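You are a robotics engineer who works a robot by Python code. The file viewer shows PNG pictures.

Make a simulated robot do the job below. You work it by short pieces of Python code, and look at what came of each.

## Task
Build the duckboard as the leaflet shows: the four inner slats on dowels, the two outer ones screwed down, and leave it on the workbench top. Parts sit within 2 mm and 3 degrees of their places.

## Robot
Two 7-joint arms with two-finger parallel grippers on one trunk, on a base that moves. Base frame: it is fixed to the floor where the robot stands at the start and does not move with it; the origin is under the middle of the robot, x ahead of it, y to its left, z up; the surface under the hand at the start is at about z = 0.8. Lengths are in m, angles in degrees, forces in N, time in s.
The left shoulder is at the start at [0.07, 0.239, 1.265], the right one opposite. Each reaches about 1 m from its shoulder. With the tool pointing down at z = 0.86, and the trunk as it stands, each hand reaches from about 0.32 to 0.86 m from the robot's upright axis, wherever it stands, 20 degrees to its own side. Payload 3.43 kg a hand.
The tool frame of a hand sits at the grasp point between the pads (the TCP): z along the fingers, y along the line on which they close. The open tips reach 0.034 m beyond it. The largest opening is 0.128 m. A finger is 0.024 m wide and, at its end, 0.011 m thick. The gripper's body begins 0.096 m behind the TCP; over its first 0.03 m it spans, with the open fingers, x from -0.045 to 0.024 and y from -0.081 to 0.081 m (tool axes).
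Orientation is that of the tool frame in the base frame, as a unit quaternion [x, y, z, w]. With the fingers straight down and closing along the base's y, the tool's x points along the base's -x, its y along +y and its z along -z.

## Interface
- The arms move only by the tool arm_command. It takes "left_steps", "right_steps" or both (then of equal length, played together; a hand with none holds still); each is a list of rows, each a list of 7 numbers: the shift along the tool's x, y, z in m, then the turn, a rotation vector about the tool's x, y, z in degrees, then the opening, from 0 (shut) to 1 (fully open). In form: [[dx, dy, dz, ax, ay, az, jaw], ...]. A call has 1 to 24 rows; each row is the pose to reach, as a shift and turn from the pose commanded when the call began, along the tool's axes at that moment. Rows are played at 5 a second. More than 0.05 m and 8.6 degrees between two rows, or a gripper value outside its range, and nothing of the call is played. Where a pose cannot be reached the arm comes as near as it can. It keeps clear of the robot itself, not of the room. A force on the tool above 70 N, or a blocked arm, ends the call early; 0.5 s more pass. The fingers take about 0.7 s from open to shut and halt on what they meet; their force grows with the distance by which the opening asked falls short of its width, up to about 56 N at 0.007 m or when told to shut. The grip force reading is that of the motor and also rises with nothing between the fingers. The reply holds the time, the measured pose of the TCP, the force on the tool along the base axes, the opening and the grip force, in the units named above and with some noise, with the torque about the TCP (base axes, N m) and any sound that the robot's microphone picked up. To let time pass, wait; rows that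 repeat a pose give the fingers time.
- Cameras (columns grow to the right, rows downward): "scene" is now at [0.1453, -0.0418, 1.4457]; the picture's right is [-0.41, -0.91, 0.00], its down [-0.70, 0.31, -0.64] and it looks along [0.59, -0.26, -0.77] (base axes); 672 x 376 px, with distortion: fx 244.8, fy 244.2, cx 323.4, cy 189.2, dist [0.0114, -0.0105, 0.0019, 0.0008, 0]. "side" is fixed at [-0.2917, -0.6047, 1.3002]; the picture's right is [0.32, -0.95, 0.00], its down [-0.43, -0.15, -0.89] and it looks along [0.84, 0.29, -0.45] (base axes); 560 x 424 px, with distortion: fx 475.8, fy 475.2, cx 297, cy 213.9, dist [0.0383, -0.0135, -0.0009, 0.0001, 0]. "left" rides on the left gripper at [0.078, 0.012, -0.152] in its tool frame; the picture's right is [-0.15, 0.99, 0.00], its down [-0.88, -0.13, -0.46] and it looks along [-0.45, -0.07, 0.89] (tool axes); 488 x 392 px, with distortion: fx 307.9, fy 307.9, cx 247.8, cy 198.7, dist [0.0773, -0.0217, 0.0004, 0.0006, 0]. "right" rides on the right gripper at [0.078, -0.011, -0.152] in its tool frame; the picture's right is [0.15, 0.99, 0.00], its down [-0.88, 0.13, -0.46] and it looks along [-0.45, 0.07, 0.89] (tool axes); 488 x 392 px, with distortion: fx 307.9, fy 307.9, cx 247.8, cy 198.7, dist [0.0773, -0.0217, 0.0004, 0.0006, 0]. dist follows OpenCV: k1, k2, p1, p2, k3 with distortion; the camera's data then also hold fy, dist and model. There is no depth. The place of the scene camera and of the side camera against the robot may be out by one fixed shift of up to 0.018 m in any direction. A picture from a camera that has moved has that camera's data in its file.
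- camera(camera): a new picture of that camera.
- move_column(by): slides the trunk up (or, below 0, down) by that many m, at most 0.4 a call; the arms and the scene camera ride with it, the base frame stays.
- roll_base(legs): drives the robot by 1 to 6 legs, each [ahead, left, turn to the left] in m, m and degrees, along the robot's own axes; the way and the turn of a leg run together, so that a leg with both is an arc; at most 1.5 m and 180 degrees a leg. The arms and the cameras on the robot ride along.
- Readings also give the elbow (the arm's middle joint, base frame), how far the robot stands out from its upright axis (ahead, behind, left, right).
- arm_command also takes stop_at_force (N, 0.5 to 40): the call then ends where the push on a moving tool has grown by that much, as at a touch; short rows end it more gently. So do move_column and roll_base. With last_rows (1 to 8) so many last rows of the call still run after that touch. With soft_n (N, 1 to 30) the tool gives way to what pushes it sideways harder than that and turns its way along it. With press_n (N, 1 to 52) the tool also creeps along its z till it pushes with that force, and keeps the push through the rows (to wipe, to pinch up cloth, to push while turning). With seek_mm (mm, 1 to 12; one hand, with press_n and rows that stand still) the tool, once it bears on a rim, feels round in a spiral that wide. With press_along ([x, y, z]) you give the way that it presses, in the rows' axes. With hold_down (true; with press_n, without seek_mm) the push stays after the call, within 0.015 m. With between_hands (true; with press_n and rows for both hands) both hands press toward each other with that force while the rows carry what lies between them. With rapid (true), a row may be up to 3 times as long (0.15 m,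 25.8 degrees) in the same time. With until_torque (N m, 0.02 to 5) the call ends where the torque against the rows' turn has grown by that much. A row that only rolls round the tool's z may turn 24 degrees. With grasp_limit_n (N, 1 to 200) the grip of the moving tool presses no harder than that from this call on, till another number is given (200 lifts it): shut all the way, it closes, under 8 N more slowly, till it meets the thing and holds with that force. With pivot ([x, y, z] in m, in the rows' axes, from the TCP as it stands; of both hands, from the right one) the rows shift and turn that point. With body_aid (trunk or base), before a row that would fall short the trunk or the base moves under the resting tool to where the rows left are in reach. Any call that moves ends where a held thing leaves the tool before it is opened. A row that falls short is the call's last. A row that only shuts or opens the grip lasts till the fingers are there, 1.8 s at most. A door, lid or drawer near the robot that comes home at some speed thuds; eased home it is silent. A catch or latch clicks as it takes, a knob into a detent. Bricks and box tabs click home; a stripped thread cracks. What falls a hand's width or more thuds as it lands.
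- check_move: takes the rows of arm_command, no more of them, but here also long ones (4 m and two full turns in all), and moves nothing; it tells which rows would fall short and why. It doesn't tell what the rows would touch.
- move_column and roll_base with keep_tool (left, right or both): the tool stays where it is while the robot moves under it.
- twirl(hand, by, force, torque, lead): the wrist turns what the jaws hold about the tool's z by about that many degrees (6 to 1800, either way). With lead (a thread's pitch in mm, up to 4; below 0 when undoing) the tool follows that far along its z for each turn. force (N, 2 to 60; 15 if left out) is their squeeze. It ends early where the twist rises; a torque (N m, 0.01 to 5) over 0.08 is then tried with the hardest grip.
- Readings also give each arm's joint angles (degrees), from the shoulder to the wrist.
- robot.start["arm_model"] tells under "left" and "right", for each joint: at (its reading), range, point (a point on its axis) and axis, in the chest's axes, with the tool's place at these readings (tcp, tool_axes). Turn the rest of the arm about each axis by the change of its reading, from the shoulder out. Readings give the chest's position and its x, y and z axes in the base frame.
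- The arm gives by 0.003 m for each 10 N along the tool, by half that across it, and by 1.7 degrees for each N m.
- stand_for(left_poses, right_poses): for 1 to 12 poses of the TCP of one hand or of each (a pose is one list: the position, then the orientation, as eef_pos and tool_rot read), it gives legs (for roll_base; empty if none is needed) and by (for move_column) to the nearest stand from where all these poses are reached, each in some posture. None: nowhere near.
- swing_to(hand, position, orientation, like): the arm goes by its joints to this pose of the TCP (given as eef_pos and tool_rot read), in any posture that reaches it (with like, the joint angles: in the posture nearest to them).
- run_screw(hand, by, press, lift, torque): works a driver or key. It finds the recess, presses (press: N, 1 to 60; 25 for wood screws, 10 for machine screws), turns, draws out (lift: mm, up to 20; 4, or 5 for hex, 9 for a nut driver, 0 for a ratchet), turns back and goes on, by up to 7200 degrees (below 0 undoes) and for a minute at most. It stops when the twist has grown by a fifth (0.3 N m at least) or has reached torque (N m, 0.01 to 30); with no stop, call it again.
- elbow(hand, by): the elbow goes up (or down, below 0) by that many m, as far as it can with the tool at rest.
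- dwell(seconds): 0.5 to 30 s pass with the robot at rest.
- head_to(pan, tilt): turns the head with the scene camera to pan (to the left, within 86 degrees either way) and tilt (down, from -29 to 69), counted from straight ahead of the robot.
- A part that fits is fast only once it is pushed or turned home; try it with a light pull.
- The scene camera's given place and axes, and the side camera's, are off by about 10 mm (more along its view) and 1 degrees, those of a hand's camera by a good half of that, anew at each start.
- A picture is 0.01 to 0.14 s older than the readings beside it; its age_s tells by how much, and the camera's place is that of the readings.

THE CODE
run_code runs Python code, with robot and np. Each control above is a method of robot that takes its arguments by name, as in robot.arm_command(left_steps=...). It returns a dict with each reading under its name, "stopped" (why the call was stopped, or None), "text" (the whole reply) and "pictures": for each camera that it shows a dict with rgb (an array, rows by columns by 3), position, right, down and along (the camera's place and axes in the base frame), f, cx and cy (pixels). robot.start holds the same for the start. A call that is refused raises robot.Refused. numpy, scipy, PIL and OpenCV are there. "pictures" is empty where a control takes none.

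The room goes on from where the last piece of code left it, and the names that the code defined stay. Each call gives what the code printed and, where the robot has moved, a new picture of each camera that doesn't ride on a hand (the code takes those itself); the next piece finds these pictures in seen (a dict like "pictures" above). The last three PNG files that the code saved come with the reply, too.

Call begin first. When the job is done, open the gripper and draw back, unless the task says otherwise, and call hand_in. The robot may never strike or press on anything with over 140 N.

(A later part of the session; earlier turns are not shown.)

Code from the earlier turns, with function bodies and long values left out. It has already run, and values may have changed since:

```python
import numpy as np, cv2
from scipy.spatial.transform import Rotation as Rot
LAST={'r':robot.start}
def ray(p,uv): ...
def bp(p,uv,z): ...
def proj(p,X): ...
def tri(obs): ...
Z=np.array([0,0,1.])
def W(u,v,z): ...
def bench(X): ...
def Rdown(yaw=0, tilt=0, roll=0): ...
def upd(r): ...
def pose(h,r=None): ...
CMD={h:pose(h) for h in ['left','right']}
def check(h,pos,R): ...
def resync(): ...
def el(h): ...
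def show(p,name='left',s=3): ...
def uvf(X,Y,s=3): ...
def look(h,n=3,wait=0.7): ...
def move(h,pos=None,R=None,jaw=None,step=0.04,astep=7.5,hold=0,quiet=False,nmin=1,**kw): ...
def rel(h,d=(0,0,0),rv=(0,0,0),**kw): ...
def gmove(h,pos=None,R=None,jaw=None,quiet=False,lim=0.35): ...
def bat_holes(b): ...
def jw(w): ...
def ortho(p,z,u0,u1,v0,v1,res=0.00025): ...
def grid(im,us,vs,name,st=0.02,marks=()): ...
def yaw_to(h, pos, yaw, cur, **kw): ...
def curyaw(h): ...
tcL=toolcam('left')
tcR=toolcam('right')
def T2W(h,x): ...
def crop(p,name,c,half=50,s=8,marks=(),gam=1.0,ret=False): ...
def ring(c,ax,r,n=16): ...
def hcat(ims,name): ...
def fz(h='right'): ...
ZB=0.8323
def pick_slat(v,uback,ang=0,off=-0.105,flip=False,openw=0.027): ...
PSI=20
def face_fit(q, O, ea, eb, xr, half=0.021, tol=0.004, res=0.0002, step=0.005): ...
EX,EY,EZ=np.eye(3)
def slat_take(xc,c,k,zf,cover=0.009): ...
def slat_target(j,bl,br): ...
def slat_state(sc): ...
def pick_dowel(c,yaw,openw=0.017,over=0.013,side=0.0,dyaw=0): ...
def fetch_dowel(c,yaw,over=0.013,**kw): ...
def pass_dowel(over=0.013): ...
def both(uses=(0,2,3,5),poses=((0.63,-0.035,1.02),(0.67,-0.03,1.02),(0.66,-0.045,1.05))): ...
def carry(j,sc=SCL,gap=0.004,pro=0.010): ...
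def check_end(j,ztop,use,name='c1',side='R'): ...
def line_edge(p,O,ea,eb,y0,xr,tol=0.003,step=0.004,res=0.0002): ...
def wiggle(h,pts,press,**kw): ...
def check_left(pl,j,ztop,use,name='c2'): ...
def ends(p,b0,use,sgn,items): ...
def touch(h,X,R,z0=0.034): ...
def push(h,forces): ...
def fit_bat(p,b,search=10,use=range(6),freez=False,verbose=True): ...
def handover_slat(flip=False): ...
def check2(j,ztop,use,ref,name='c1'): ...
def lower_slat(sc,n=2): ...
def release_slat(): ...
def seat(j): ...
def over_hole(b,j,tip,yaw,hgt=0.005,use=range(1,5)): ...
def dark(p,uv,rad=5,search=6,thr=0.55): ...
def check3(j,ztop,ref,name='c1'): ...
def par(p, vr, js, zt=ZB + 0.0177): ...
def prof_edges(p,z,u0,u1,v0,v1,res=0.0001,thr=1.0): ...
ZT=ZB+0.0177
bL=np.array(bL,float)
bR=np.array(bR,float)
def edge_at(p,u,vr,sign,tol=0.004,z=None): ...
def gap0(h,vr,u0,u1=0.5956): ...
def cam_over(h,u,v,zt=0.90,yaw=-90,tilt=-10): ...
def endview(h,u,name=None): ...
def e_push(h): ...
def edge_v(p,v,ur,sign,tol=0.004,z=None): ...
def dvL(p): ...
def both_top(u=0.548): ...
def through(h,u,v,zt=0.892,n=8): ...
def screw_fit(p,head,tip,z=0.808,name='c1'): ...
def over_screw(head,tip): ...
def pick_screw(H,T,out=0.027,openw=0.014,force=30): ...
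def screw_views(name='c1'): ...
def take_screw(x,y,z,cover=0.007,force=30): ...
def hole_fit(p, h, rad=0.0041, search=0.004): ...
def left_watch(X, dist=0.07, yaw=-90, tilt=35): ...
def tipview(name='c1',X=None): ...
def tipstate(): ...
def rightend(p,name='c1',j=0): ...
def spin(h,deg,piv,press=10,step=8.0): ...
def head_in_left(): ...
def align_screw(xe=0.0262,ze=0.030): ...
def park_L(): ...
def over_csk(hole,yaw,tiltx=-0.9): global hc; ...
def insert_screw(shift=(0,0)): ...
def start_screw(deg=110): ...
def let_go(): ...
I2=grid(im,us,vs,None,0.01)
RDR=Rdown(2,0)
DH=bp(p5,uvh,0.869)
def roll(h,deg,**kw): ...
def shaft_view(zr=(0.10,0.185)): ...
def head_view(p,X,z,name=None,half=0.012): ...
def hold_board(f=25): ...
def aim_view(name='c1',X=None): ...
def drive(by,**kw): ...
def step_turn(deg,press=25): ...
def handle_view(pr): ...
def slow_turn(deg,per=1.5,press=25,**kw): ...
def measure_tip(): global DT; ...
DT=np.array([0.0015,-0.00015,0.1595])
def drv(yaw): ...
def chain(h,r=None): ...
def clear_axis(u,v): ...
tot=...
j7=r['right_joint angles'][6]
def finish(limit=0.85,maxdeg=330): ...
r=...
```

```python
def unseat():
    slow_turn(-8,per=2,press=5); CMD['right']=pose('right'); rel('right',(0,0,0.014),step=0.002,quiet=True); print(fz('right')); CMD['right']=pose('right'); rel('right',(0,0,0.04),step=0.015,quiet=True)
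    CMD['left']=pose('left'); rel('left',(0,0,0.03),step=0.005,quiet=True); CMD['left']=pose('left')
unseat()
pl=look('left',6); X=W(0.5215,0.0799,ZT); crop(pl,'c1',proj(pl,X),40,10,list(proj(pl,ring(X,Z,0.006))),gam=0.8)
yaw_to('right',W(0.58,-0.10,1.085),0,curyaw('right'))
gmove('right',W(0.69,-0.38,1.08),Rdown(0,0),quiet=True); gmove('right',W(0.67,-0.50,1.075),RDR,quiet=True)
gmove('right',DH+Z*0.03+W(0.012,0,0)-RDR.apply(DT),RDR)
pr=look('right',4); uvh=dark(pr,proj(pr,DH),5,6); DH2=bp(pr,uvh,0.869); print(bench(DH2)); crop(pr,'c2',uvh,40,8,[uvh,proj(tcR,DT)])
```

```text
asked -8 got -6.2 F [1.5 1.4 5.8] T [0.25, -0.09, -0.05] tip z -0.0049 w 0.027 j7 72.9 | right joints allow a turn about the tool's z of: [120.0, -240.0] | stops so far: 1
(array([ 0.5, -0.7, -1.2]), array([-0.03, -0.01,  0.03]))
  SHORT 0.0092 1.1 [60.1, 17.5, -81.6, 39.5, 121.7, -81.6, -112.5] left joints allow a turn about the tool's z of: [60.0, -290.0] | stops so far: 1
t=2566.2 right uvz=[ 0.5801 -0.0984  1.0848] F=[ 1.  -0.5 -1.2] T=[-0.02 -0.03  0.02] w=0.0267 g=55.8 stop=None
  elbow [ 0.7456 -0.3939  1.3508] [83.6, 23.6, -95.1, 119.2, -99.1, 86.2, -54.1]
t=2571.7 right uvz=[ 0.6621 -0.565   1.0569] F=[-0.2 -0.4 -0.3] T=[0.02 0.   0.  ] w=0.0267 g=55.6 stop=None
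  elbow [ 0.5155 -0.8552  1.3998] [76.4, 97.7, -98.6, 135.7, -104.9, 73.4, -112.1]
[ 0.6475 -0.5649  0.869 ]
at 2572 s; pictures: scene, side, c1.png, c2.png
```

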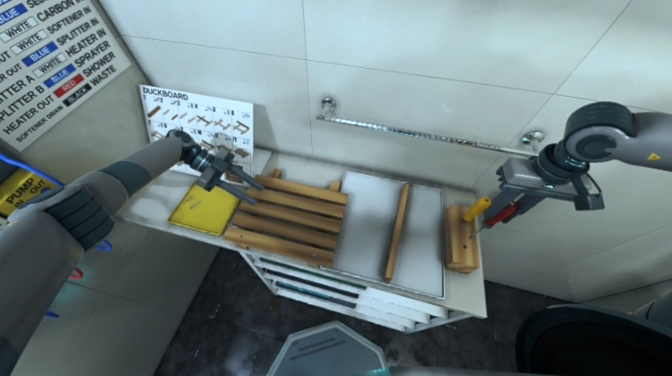

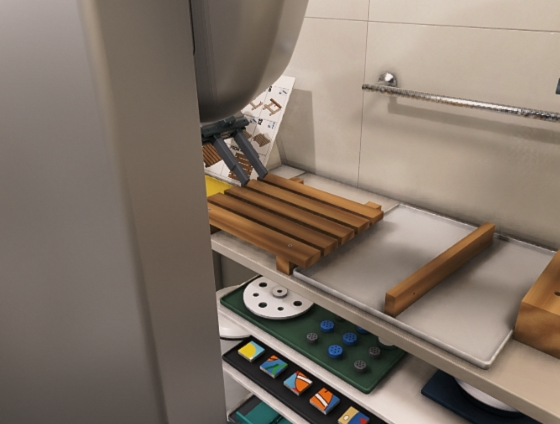

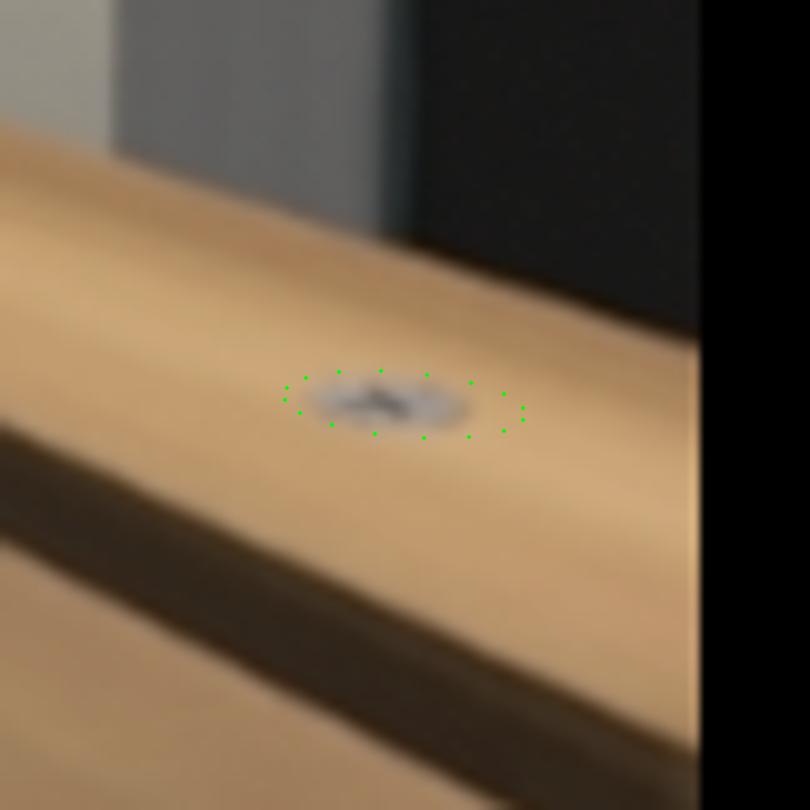

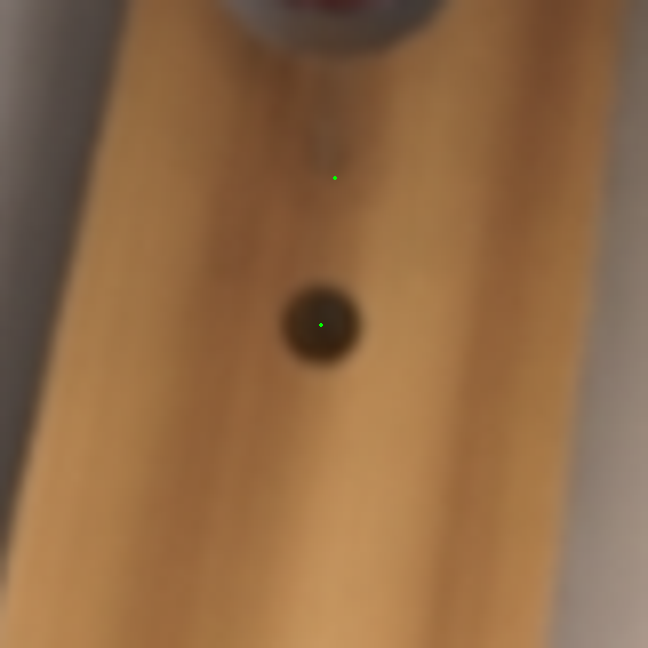

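```python
def put_driver(X):
    X=X+W(0.0005,0,0)
    move('right',X+Z*0.008-RDR.apply(DT),RDR,step=0.008,quiet=True)
    r=rel('right',(0,0,-0.03),step=0.002,stop_at_force=4); 
    if r['stopped']: return False
    r=rel('right',(0,0,-0.048),step=0.002,stop_at_force=4); tz=(pose('right')[0]+pose('right')[1].apply(DT))[2]; print('tip z',tz)
    if tz>0.812: return False
    move('right',jaw=jw(0.04),hold=3,quiet=True); print(fz('right'))
    look('right',n=1); rel('right',(0,0,0.078),step=0.01,quiet=True); p=look('right'); show(p,'c1',2); return True
print(put_driver(DH2))
```

```text
t=2577.0 right uvz=[ 0.6493 -0.5644  1.0201] F=[-0.5  0.1  1.4] T=[-0.02  0.05  0.03] w=0.0267 g=56.3 stop=stopped in row 11 (right hand): the force on the tool changed by as much as was asked; the commanded pose now lies on the row's line, as far along as the tool got
False
at 2577 s; pictures: scene, side
```

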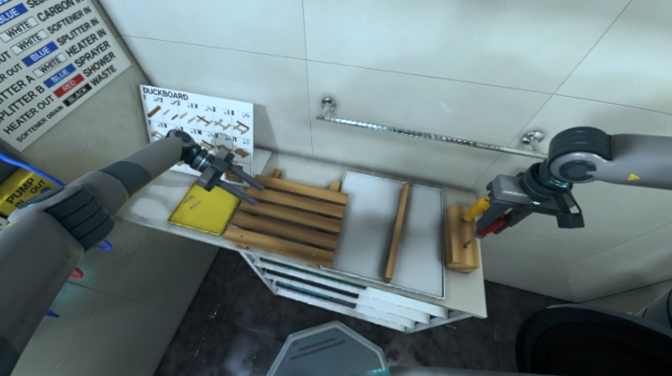

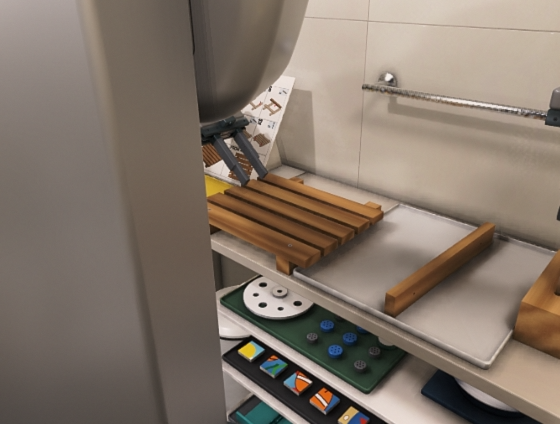

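```python
pr=look('right',6); t,Rr=CMD['right']; tp=t+Rr.apply(DT); print(bench(tp))
im,us,vs=ortho(pr,0.869,0.63,0.675,-0.585,-0.545,0.00006); im=(255*(im/255.)**0.6).astype(np.uint8); I1=grid(im,us,vs,None,0.005,[bench(DH2),bench(tp)])
hcat([I1,handle_view(pr)],'c1')
```

```text
[ 0.6485 -0.5647  0.8606]
at 2578 s; pictures: scene, side, c1.png
```

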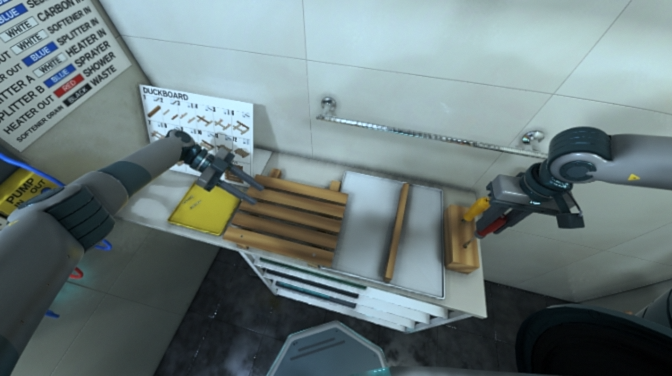

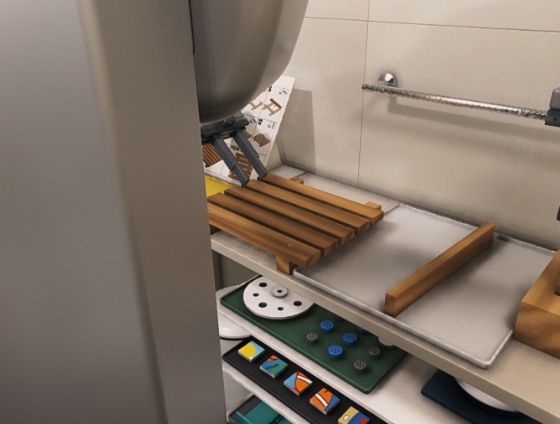

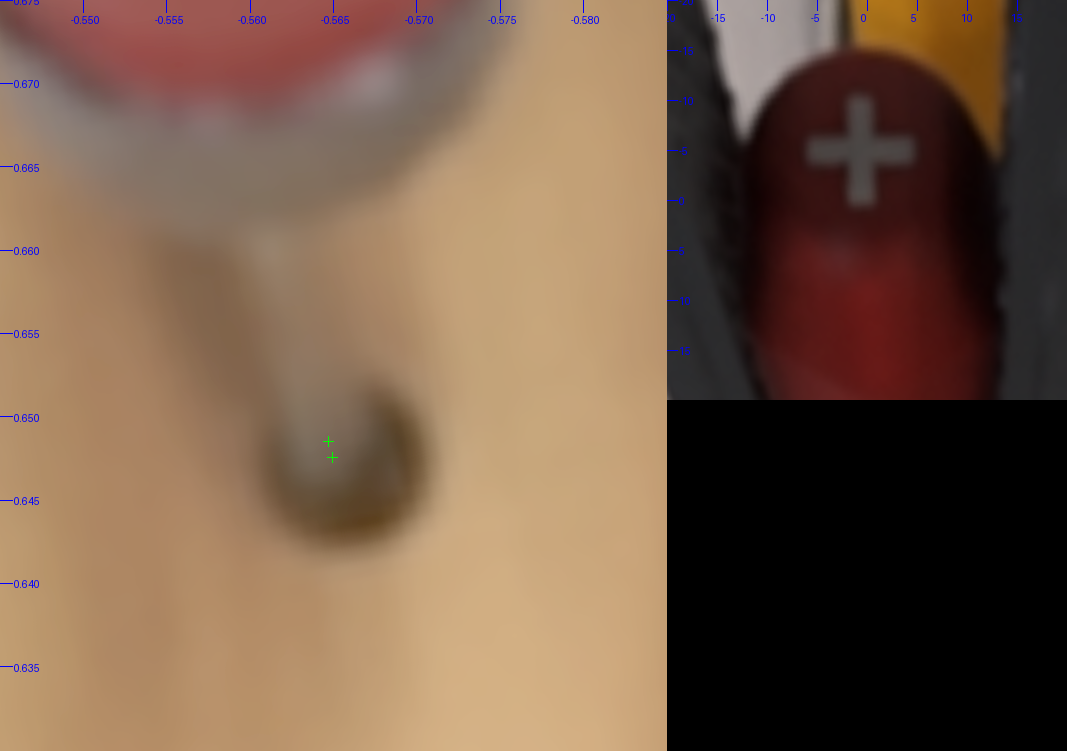

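```python
def finish_put():
    r=rel('right',(0,0,-0.066),step=0.002,stop_at_force=4); tz=(pose('right')[0]+pose('right')[1].apply(DT))[2]; print('tip z',tz)
    if tz>0.812: return False
    print(bench(pose('right')[0]))
    move('right',jaw=jw(0.04),hold=3,quiet=True); print(fz('right'))
    look('right',n=1); rel('right',(0,0,0.078),step=0.01,quiet=True); p=look('right'); show(p,'c1',2); return True
rel('right',(0,0,0.002),quiet=True); rel('right',(-0.0014,-0.0013,0),quiet=True,hold=2)
print(finish_put())
```

```text
t=2586.3 right uvz=[ 0.6483 -0.5657  0.9645] F=[-0.4 -0.8  1.7] T=[-0.02  0.07 -0.02] w=0.0267 g=56.0 stop=stopped in row 9 (right hand): the force on the tool changed by as much as was asked; the commanded pose now lies on the row's line, as far along as the tool got
tip z 0.8050000771770013
[ 0.6483 -0.5657  0.9645]
(array([-0.1,  0.2,  0.6]), array([ 0.  , -0.03,  0.03]))
True
at 2591 s; pictures: scene, side, c1.png
```

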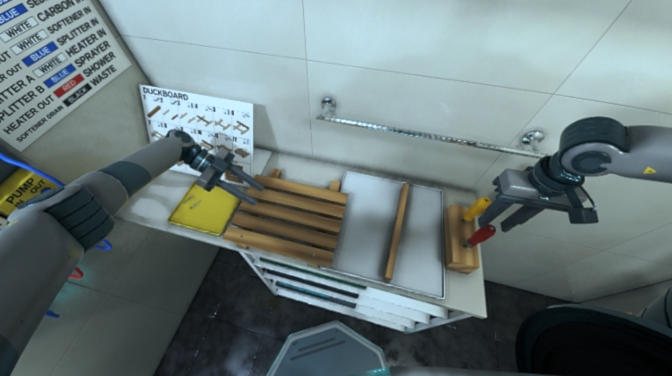

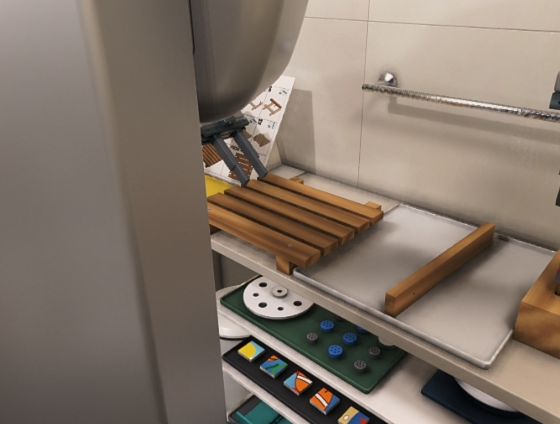

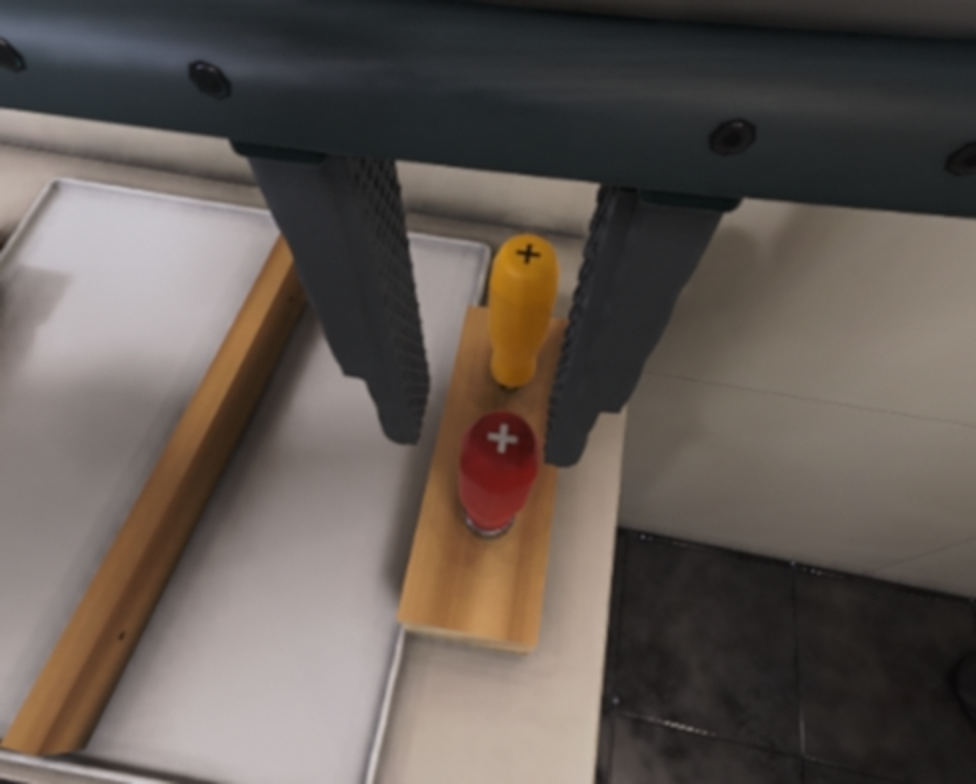

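```python
gmove('left',W(0.60,0.16,0.97),Rdown(-90,10),quiet=True)
yaw_to('left',W(0.58,0.27,0.98),20,curyaw('left'))
gmove('right',W(0.67,-0.50,1.07),RDR,quiet=True); gmove('right',W(0.69,-0.38,1.07),Rdown(0,0),quiet=True,jaw=jw(0.12))
gmove('right',W(0.72,-0.17,1.12),Rdown(0,25)); pa=look('right',4); show(pa,'c1',2.5)
gmove('right',W(0.72,-0.08,1.05),Rdown(0,50)); pb=look('right',4); show(pb,'c2',2.5)
```

```text
t=2600.6 left uvz=[0.5785 0.2707 0.9805] F=[0.1 0.1 0.1] T=[0.01 0.01 0.  ] w=0.0445 g=0.0 stop=None
  elbow [0.2546 0.3311 1.3208] [78.2, 39.9, -98.8, 84.7, 82.0, -72.8, 36.8]
t=2606.2 right uvz=[ 0.721  -0.1703  1.1211] F=[ 0.3  0.6 -0.7] T=[ 0.01 -0.02 -0.01] w=0.1198 g=0.1 stop=None
  elbow [ 0.7546 -0.4814  1.3585] [84.1, 35.6, -93.4, 125.1, -120.0, 99.6, -61.4]
t=2608.2 right uvz=[ 0.7193 -0.0792  1.0509] F=[0.  0.  0.6] T=[ 0.01 -0.04  0.02] w=0.1198 g=0.1 stop=None
  elbow [ 0.7241 -0.3153  1.3604] [87.2, 12.4, -119.5, 113.7, -139.4, 102.2, -39.9]
at 2609 s; pictures: scene, side, c1.png, c2.png
```

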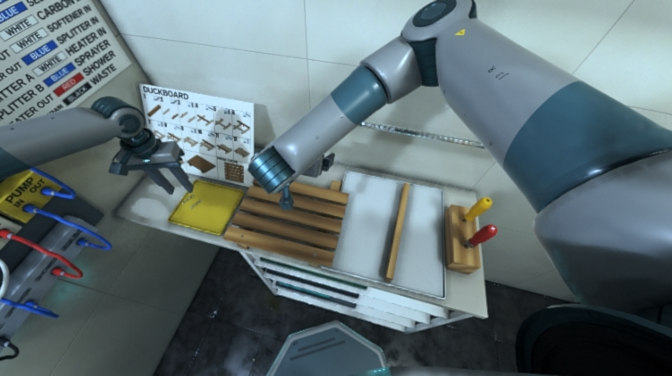

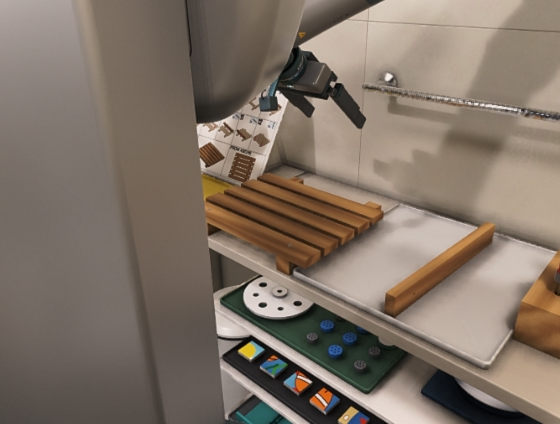

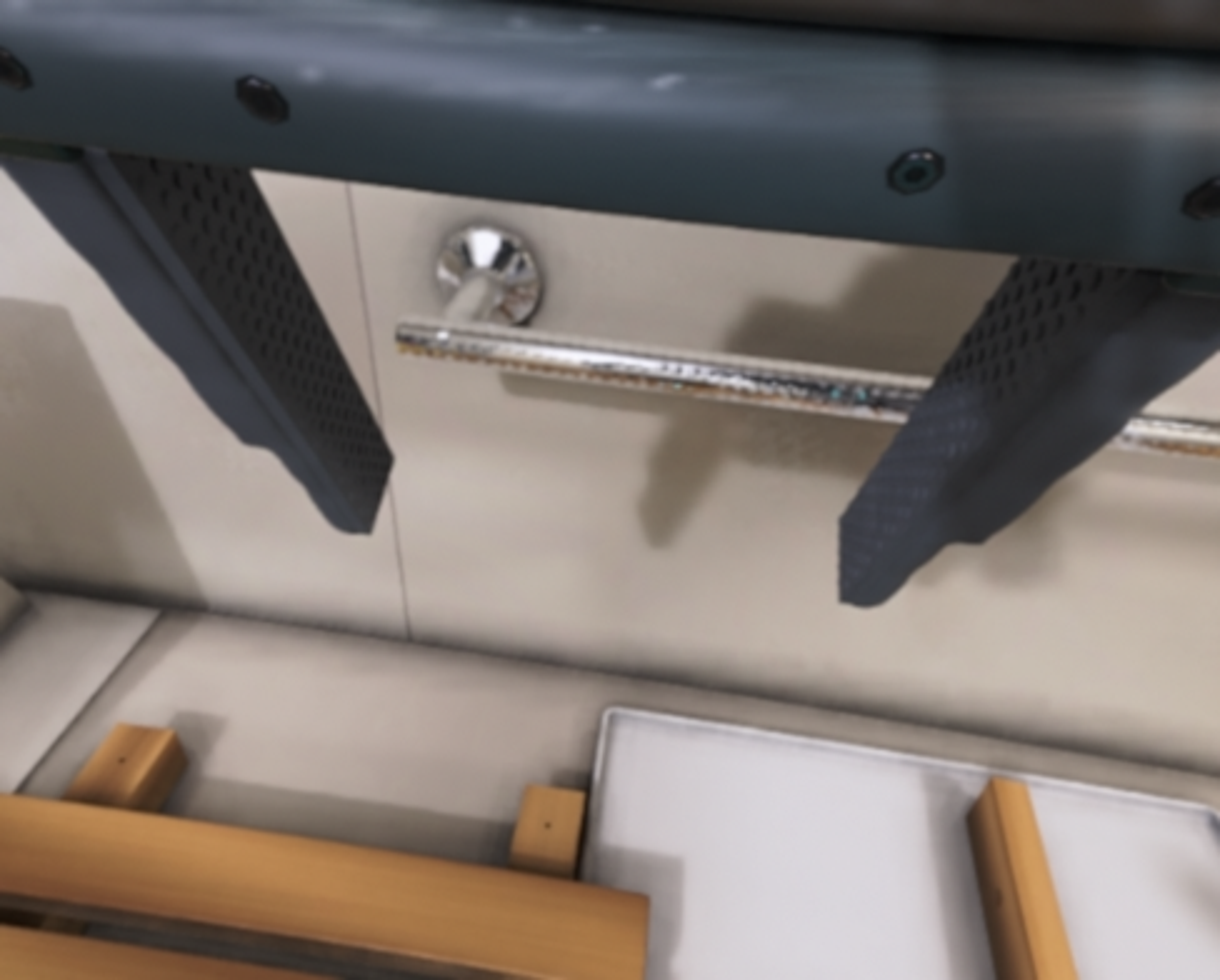

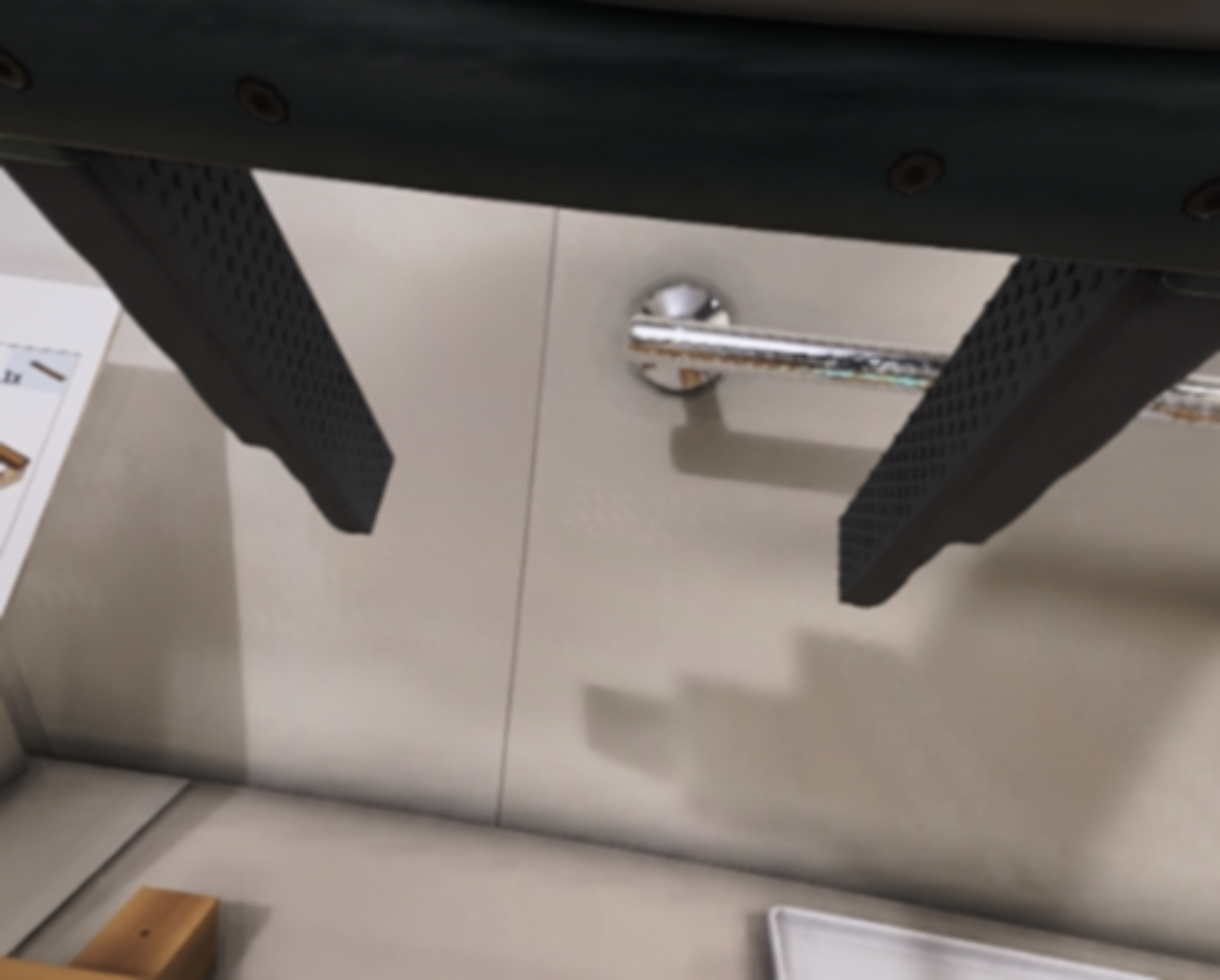

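```python
X,e=tri([(pa,uvf(397,337,2.5)),(pb,uvf(630,334,2.5))]); print('rail end',bench(X),e)
X2,e=tri([(pa,uvf(488,276,2.5)),(pb,uvf(682,338,2.5))]); print('rosette',bench(X2),e)
for p_,uv in ((pa,(800,391)),(pa,(1200,440)),(pb,(900,372))):
    d=bench(ray(p_,uvf(*uv,2.5))[0]); o=bench(p_['position']); print(o+d*(bench(X)[0]-o[0])/d[0])
gmove('right',W(0.70,-0.14,1.0),Rdown(0,10),quiet=True)
gmove('right',W(0.76,-0.14,0.905),Rdown(0,0),jaw=jw(0.06))
pr=look('right',6); b=fit_bat(pr,bR,8,[5])
print(prof_edges(pr,ZT,0.64,0.77,-0.20,-0.185,thr=3))
im,us,vs=ortho(pr,ZB,0.70,0.83,-0.22,-0.10,0.0002); grid(im,us,vs,'c1',0.01,[bench(bat_holes(bR)[5])])
```

```text
rail end [ 0.8486 -0.0731  1.075 ] [0.0, 0.0]
rosette [ 0.9184 -0.0932  1.0729] [0.0005, 0.0005]
[ 0.8486 -0.2334  1.0724]
[ 0.8486 -0.3773  1.0703]
[ 0.8486 -0.1739  1.0722]
t=2611.9 right uvz=[ 0.7595 -0.1427  0.9035] F=[-0.4  0.5  0.5] T=[0.01 0.   0.  ] w=0.0597 g=0.1 stop=None
  elbow [ 0.7449 -0.4487  1.2963] [76.3, 30.0, -109.1, 88.9, -102.9, 64.2, -86.1]
bat u 0.6545 v -0.1508 ang -0.00 z 0.8323 [5] [0.]
[(0.6655, 12.4), (0.7012, -5.7), (0.7026, 4.2), (0.7142, 10.2), (0.7159, -3.2), (0.7552, 8.6)]
at 2613 s; pictures: scene, side, c1.png
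```

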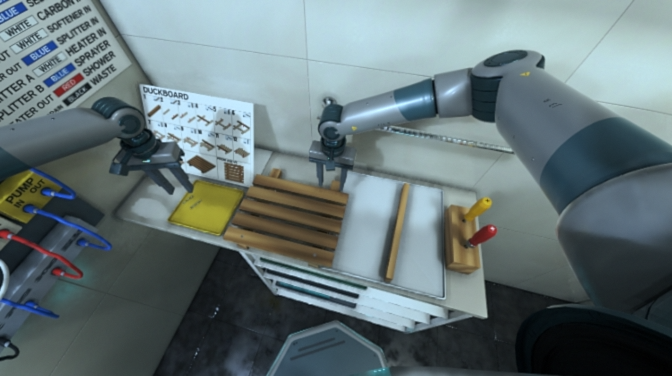

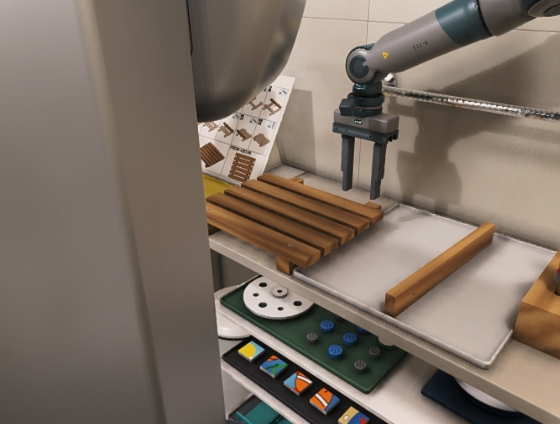

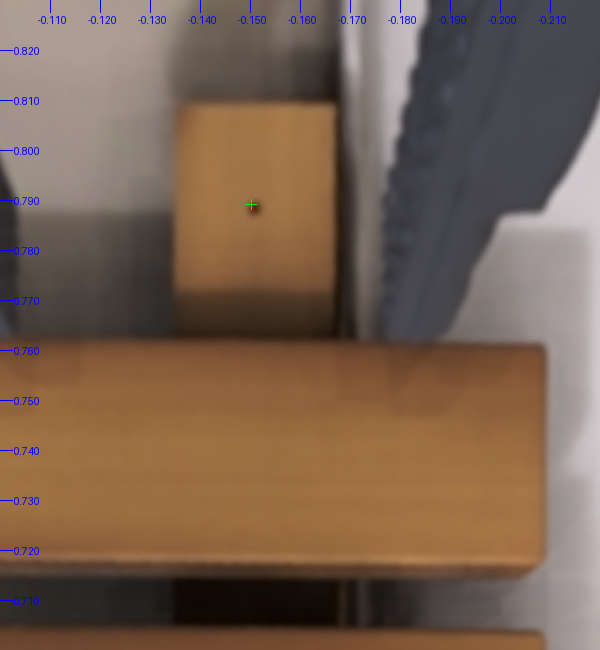

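```python
bR=np.array(b); gmove('right',W(0.75,-0.03,0.915),Rdown(0,0),quiet=True); gmove('right',W(0.76,0.075,0.905),Rdown(0,0),jaw=jw(0.06))
pr=look('right',6); b=fit_bat(pr,bL,8,[5])
print(prof_edges(pr,ZT,0.64,0.77,0.07,0.09,thr=3))
im,us,vs=ortho(pr,ZB,0.70,0.83,0.03,0.17,0.0002); grid(im,us,vs,'c2',0.01,[bench(bat_holes(bL)[5])]); bL=np.array(b)
gmove('right',W(0.68,-0.05,0.96),Rdown(0,0),quiet=True)
gmove('right',W(0.62,-0.25,0.96),Rdown(0,0),quiet=True)
print(pick_slat(-0.372,0.848,-4.3))
```

```text
t=2615.8 right uvz=[0.7614 0.0763 0.907 ] F=[-0.6 -0.2  0.1] T=[0.03 0.05 0.04] w=0.0597 g=0.1 stop=None
  elbow [ 0.6559 -0.2265  1.2653] [73.3, -2.0, -103.6, 42.8, -92.4, 68.9, -102.9]
bat u 0.6561 v 0.0802 ang -0.00 z 0.8323 [5] [0.]
[(0.6617, 20.0), (0.7037, -11.5), (0.713, 5.8), (0.7158, 4.8), (0.757, -12.9)]
t=2621.3 right uvz=[ 0.5941 -0.3009  0.9484] F=[-0.5 -1.   1. ] T=[-0.01 -0.02 -0.03] w=0.0597 g=0.1 stop=None
  elbow [ 0.7346 -0.5813  1.3162] [76.9, 48.0, -116.7, 132.5, -122.9, 70.6, -53.3]
edges 26 0.0179 0.0002
grip [ 0.5741 -0.3728  0.848 ] -4.670332493445505
t=2626.9 right uvz=[ 0.5737 -0.3717  0.8622] F=[-0.4  0.8 -0.6] T=[0.01 0.01 0.02] w=0.0267 g=0.1 stop=None
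t=2628.1 right uvz=[ 0.5735 -0.3719  0.8619] F=[ 0.3 -2.   3. ] T=[0.14 0.28 0.05] w=0.0174 g=55.2 stop=None
t=2629.6 right uvz=[ 0.5737 -0.3726  0.9207] F=[-0.6 -0.1 -1.8] T=[ 0.08  0.16 -0.02] w=0.0174 g=55.7 stop=None
True
at 2630 s; pictures: scene, side, c2.png
```

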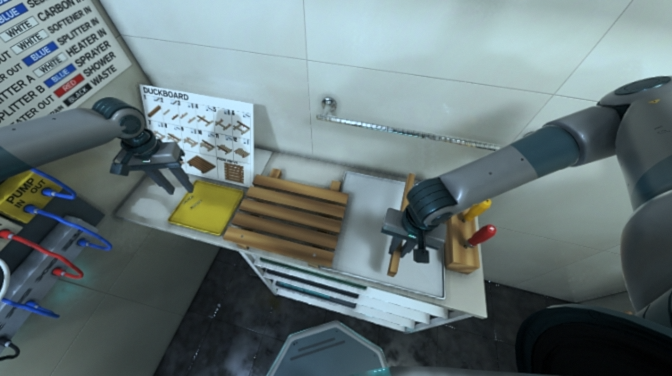

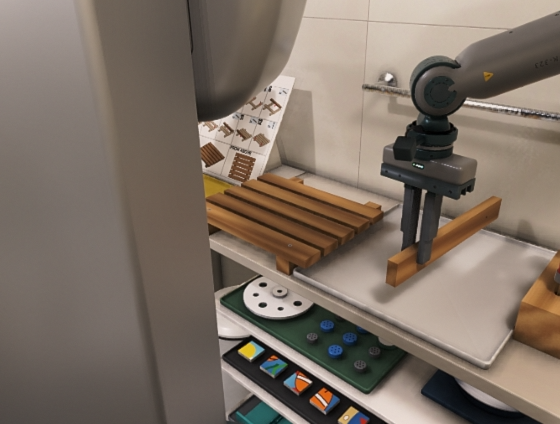

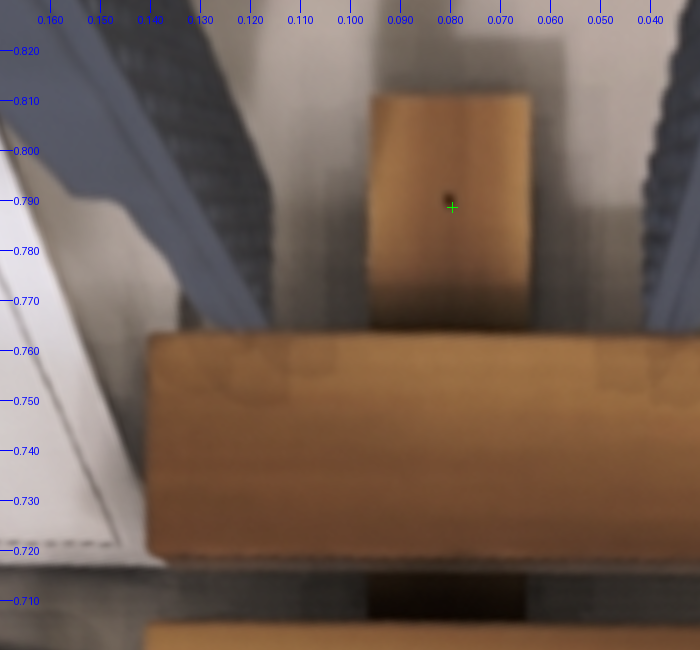

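```python
o=handover_slat(); print(o)
```

```text
t=2633.7 right uvz=[ 0.5594 -0.1499  0.9954] F=[ 0.4  0.9 -3. ] T=[-0.02  0.16 -0.03] w=0.0174 g=56.3 stop=None
  elbow [ 0.724  -0.5986  1.296 ] [71.6, 50.3, -112.1, 128.0, -133.4, 25.9, -77.3]
t=2635.5 left uvz=[0.5982 0.2011 1.0013] F=[-0.3 -0.3  0. ] T=[ 0.    0.01 -0.01] w=0.0622 g=0.1 stop=None
  elbow [0.2891 0.3154 1.3275] [79.4, 35.5, -98.4, 90.5, 80.7, -75.5, 47.0]
t=2639.2 left uvz=[ 0.6307 -0.0404  1.0225] F=[0.5 0.6 0.7] T=[0.01 0.01 0.03] w=0.0622 g=0.1 stop=None
  elbow [0.2858 0.288  1.2328] [63.9, 32.3, -84.4, 98.9, 97.4, -49.4, 43.8]
predicted centre [-0.0011 -0.002   0.0747]
edges: n 50 50 offset -0.0004 ang 0.03/0.09 width 0.0420
far end -0.1711863031736992
(np.float64(-0.002486303173699217), np.float64(-0.0003942128015101444), np.float64(0.0010394581768663174), np.float64(0.06565217919876766))
at 2640 s; pictures: scene, side, c1.png
```

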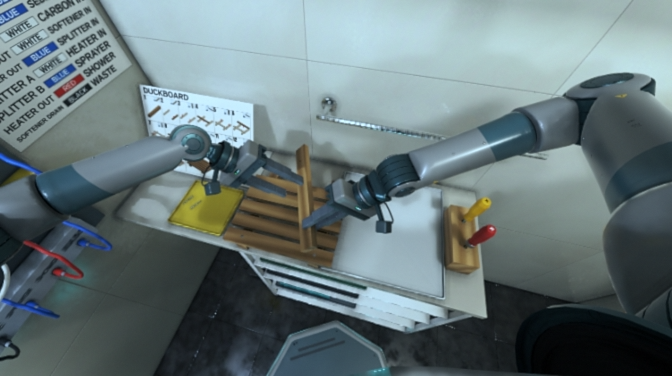

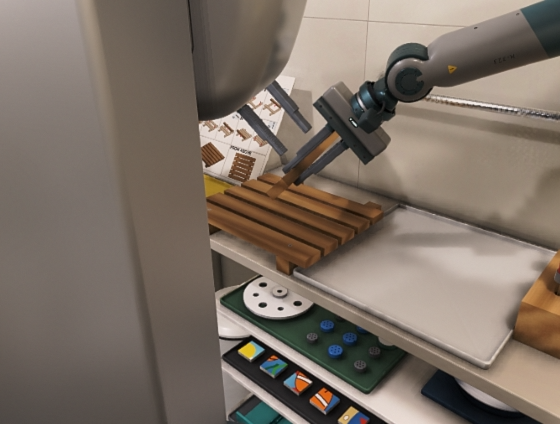

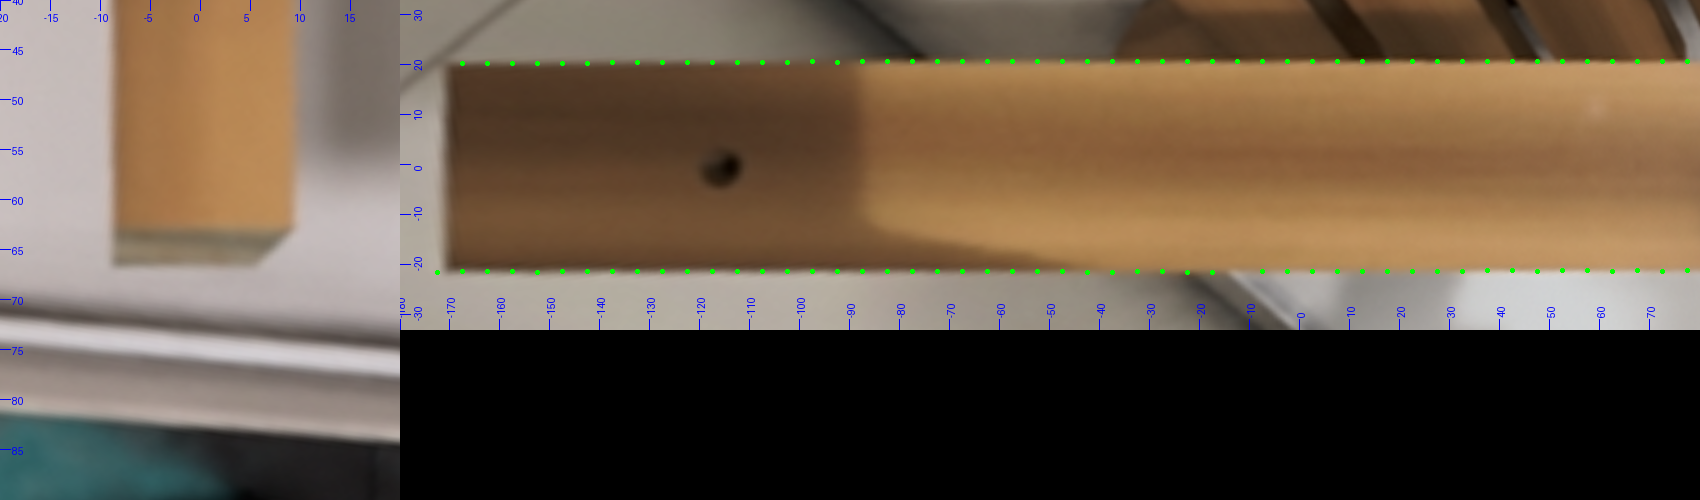

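```python
xc,c,k,zf=o
move('left',T2W('left',[0.039,0,0]),step=0.015,quiet=True)
slat_take(0.0,c+k*0.039,k,zf)
gmove('right',W(0.62,-0.33,1.0),Rdown(30,0,0),quiet=True,jaw=0)
gmove('left',W(0.61,-0.03,1.0),Rdown(PSI,0),quiet=True)
yaw_to('left',W(0.62,0.005,0.98),-90,curyaw('left'))
pl=look('left',6); q=dict(tcL,rgb=pl['rgb']); c,k,w,I=face_fit(q,EZ*0.025,EX,EY,(-0.10,0.09)); I.rotate(90,expand=True).save('c1.png'); print(PSI)
```

```text
t=2642.5 left uvz=[ 0.6042 -0.0804  0.9936] F=[-0.3  0.4  0.2] T=[-0.02  0.    0.01] w=0.0562 g=0.1 stop=None
t=2643.7 left uvz=[ 0.604  -0.0805  0.9941] F=[ 0.8 -2.   1.1] T=[0.26 0.12 0.2 ] w=0.0414 g=55.4 stop=None
t=2643.7 right uvz=[ 0.5587 -0.1504  0.9943] F=[-1.3  1.9 -1.3] T=[-0.32  0.07 -0.02] w=0.0174 g=56.1 stop=None
t=2646.8 left uvz=[ 0.6036 -0.0815  0.9926] F=[ 0.5 -0.1 -0.2] T=[0.05 0.06 0.01] w=0.0414 g=55.9 stop=None
t=2657.0 left uvz=[0.6202 0.0048 0.9804] F=[ 0.8 -0.3 -0.9] T=[ 0.06 -0.03 -0.04] w=0.0414 g=55.7 stop=None
  elbow [0.4007 0.2342 1.3403] [83.5, 16.8, -109.3, 97.0, 80.5, -70.1, -36.8]
edges: n 26 21 offset 0.0011 ang -0.14/0.90 width 0.0432
20
at 2658 s; pictures: scene, side, c1.png
```

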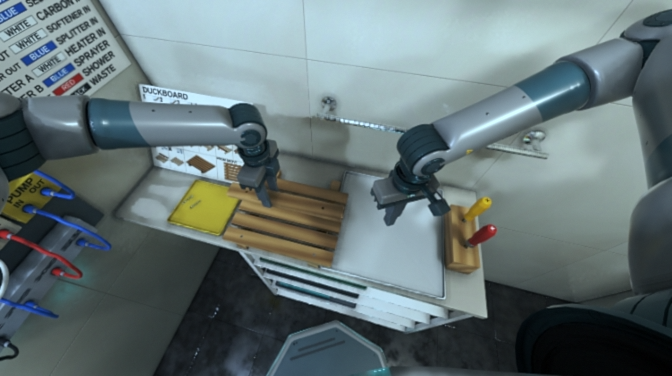

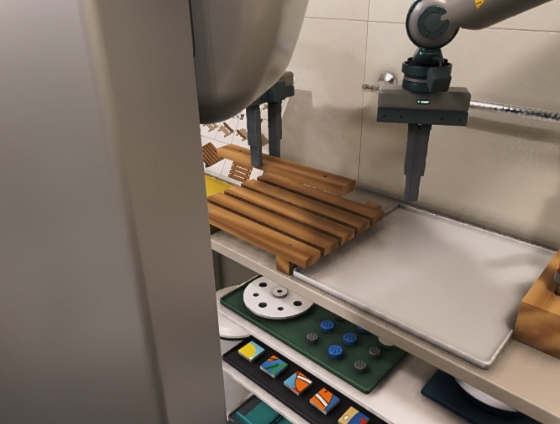

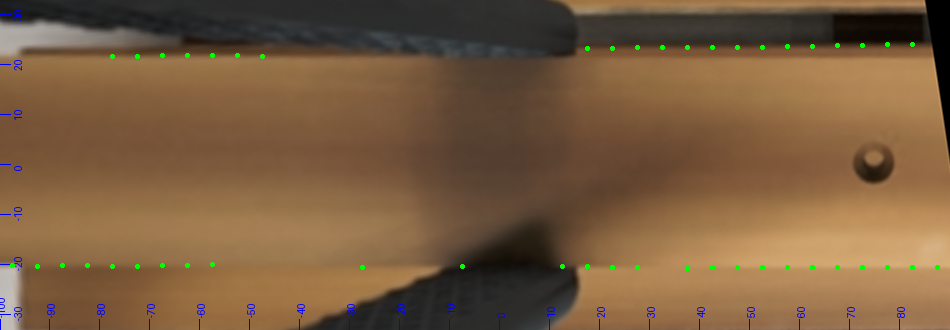

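```python
sc=np.array([-0.0402,0.0005,0.042]); k=np.radians(-0.12)
gmove('right',W(0.66,-0.32,1.0),Rdown(0,0),quiet=True)
r=upd(robot.move_column(by=-0.08,keep_tool='both')); print(r['stopped'],r['chest position']); resync() if False else None
CMD['left']=pose('left'); CMD['right']=pose('right'); el('left'); el('right')
m,yaw,sp=slat_target(5,bL,bR); m=W(0.7893,-0.0353,ZB); RS=Rdown(-90.1,0)*Rot.from_rotvec([0,0,-k]); TS=m-RS.apply(sc); print(bench(TS))
check('left',TS,RS)
gmove('left',W(0.66,-0.005,0.915),RS); gmove('left',W(0.74,-0.005,0.905),RS); print(chain('left').round(3))
```

```text
None [0.0267, -0.332, 1.3172]
  elbow [0.3977 0.2417 1.3122] [90.8, 18.3, -106.3, 101.4, 87.4, -74.0, -36.9]
  elbow [ 0.7232 -0.6371  1.3465] [99.7, 56.1, -117.6, 134.0, -99.9, 72.3, -71.9]
[0.789  0.0049 0.8743]
every row is in reach
t=2662.5 left uvz=[ 0.6595 -0.0048  0.9125] F=[-0.1 -0.3 -1.3] T=[ 0.07 -0.07 -0.01] w=0.0414 g=56.2 stop=None
  elbow [0.4187 0.2094 1.2644] [84.3, 12.9, -107.6, 89.8, 83.9, -71.0, -41.1]
t=2663.6 left uvz=[ 0.7393 -0.005   0.9042] F=[ 0.   0.3 -2.1] T=[ 0.06 -0.04  0.  ] w=0.0414 g=55.7 stop=None
  elbow [0.4553 0.1548 1.2465] [81.7, 4.0, -105.6, 68.2, 87.8, -71.7, -54.1]
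[[ 0.126 -0.12   1.318]
 [ 0.088 -0.054  1.318]
 [ 0.194  0.017  1.3  ]
 [ 0.456  0.156  1.247]
 [ 0.558  0.123  1.213]
 [ 0.735 -0.004  1.142]
 [ 0.735 -0.004  1.087]
 [ 0.736 -0.004  0.906]]
at 2664 s; pictures: scene, side
```

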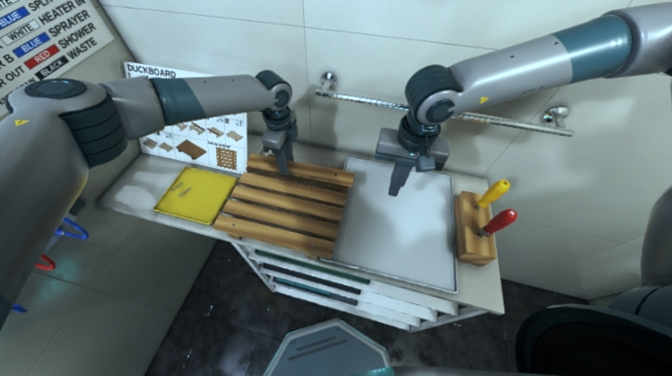

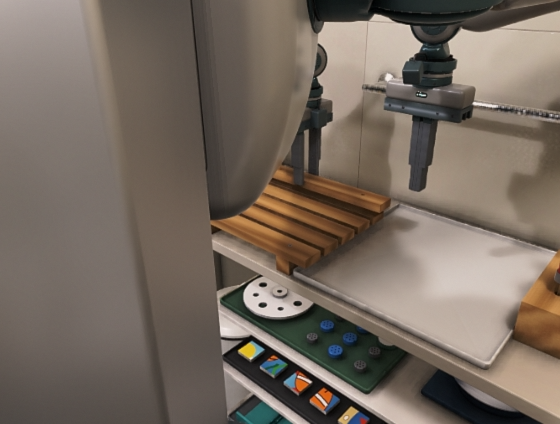

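```python
pl=look('left',6); ph=bat_holes(bL)[5]; uv=dark(pl,proj(pl,ph),1.6,7,0.2); PL=bp(pl,uv,ZB); print('pilot by left cam',bench(PL))
im,us,vs=ortho(pl,ZB,0.70,0.83,-0.03,0.12,0.0002); I1=grid(im,us,vs,None,0.01,[bench(PL)])
r=move('left',W(0.793,-0.003,0.904),RS,step=0.005,stop_at_force=5)
if not r['stopped']:
    look('left',n=1); r=move('left',W(0.793,0.0,0.880),RS,step=0.002,stop_at_force=4); slat_state(sc)
pl=look('left',6); im,us,vs=ortho(pl,ZT,0.70,0.83,-0.03,0.12,0.0002); I2=grid(im,us,vs,None,0.01,[bench(PL)]); hcat([I1,I2],'c1')
```

```text
Traceback (most recent call last):
  File "code176", line 1, in <module>
    pl=look('left',6); ph=bat_holes(bL)[5]; uv=dark(pl,proj(pl,ph),1.6,7,0.2); PL=bp(pl,uv,ZB); print('pilot by left cam',bench(PL))
                                                                                  ~~^^^^^^^^^^
  File "code2", line 14, in bp
    d=ray(p,uv); o=np.array(p['position'])
  File "code2", line 9, in ray
    uv=np.array(uv,float).reshape(-1,1,2)
ValueError: cannot reshape array of size 1 into shape (1,2)
at 2664 s; pictures: scene, side
```

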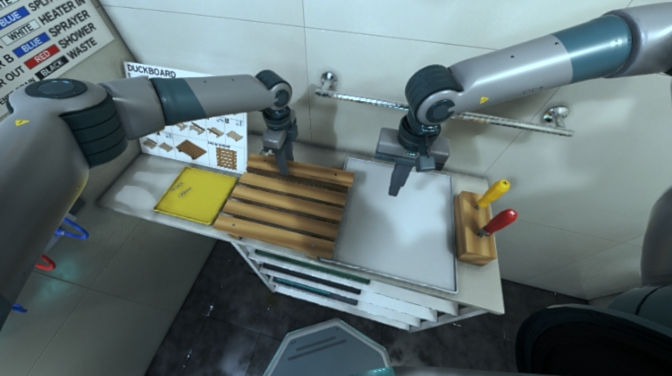

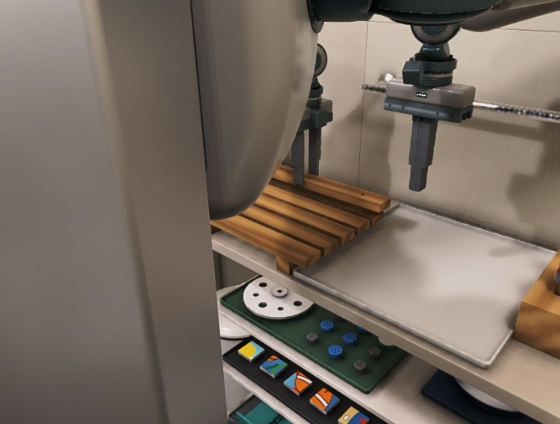

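```python
im,us,vs=ortho(pl,ZB,0.70,0.83,-0.03,0.12,0.0002); grid(im,us,vs,'c1',0.01); show(pl,'c2',2)
```

```text
at 2664 s; pictures: c1.png, c2.png
```

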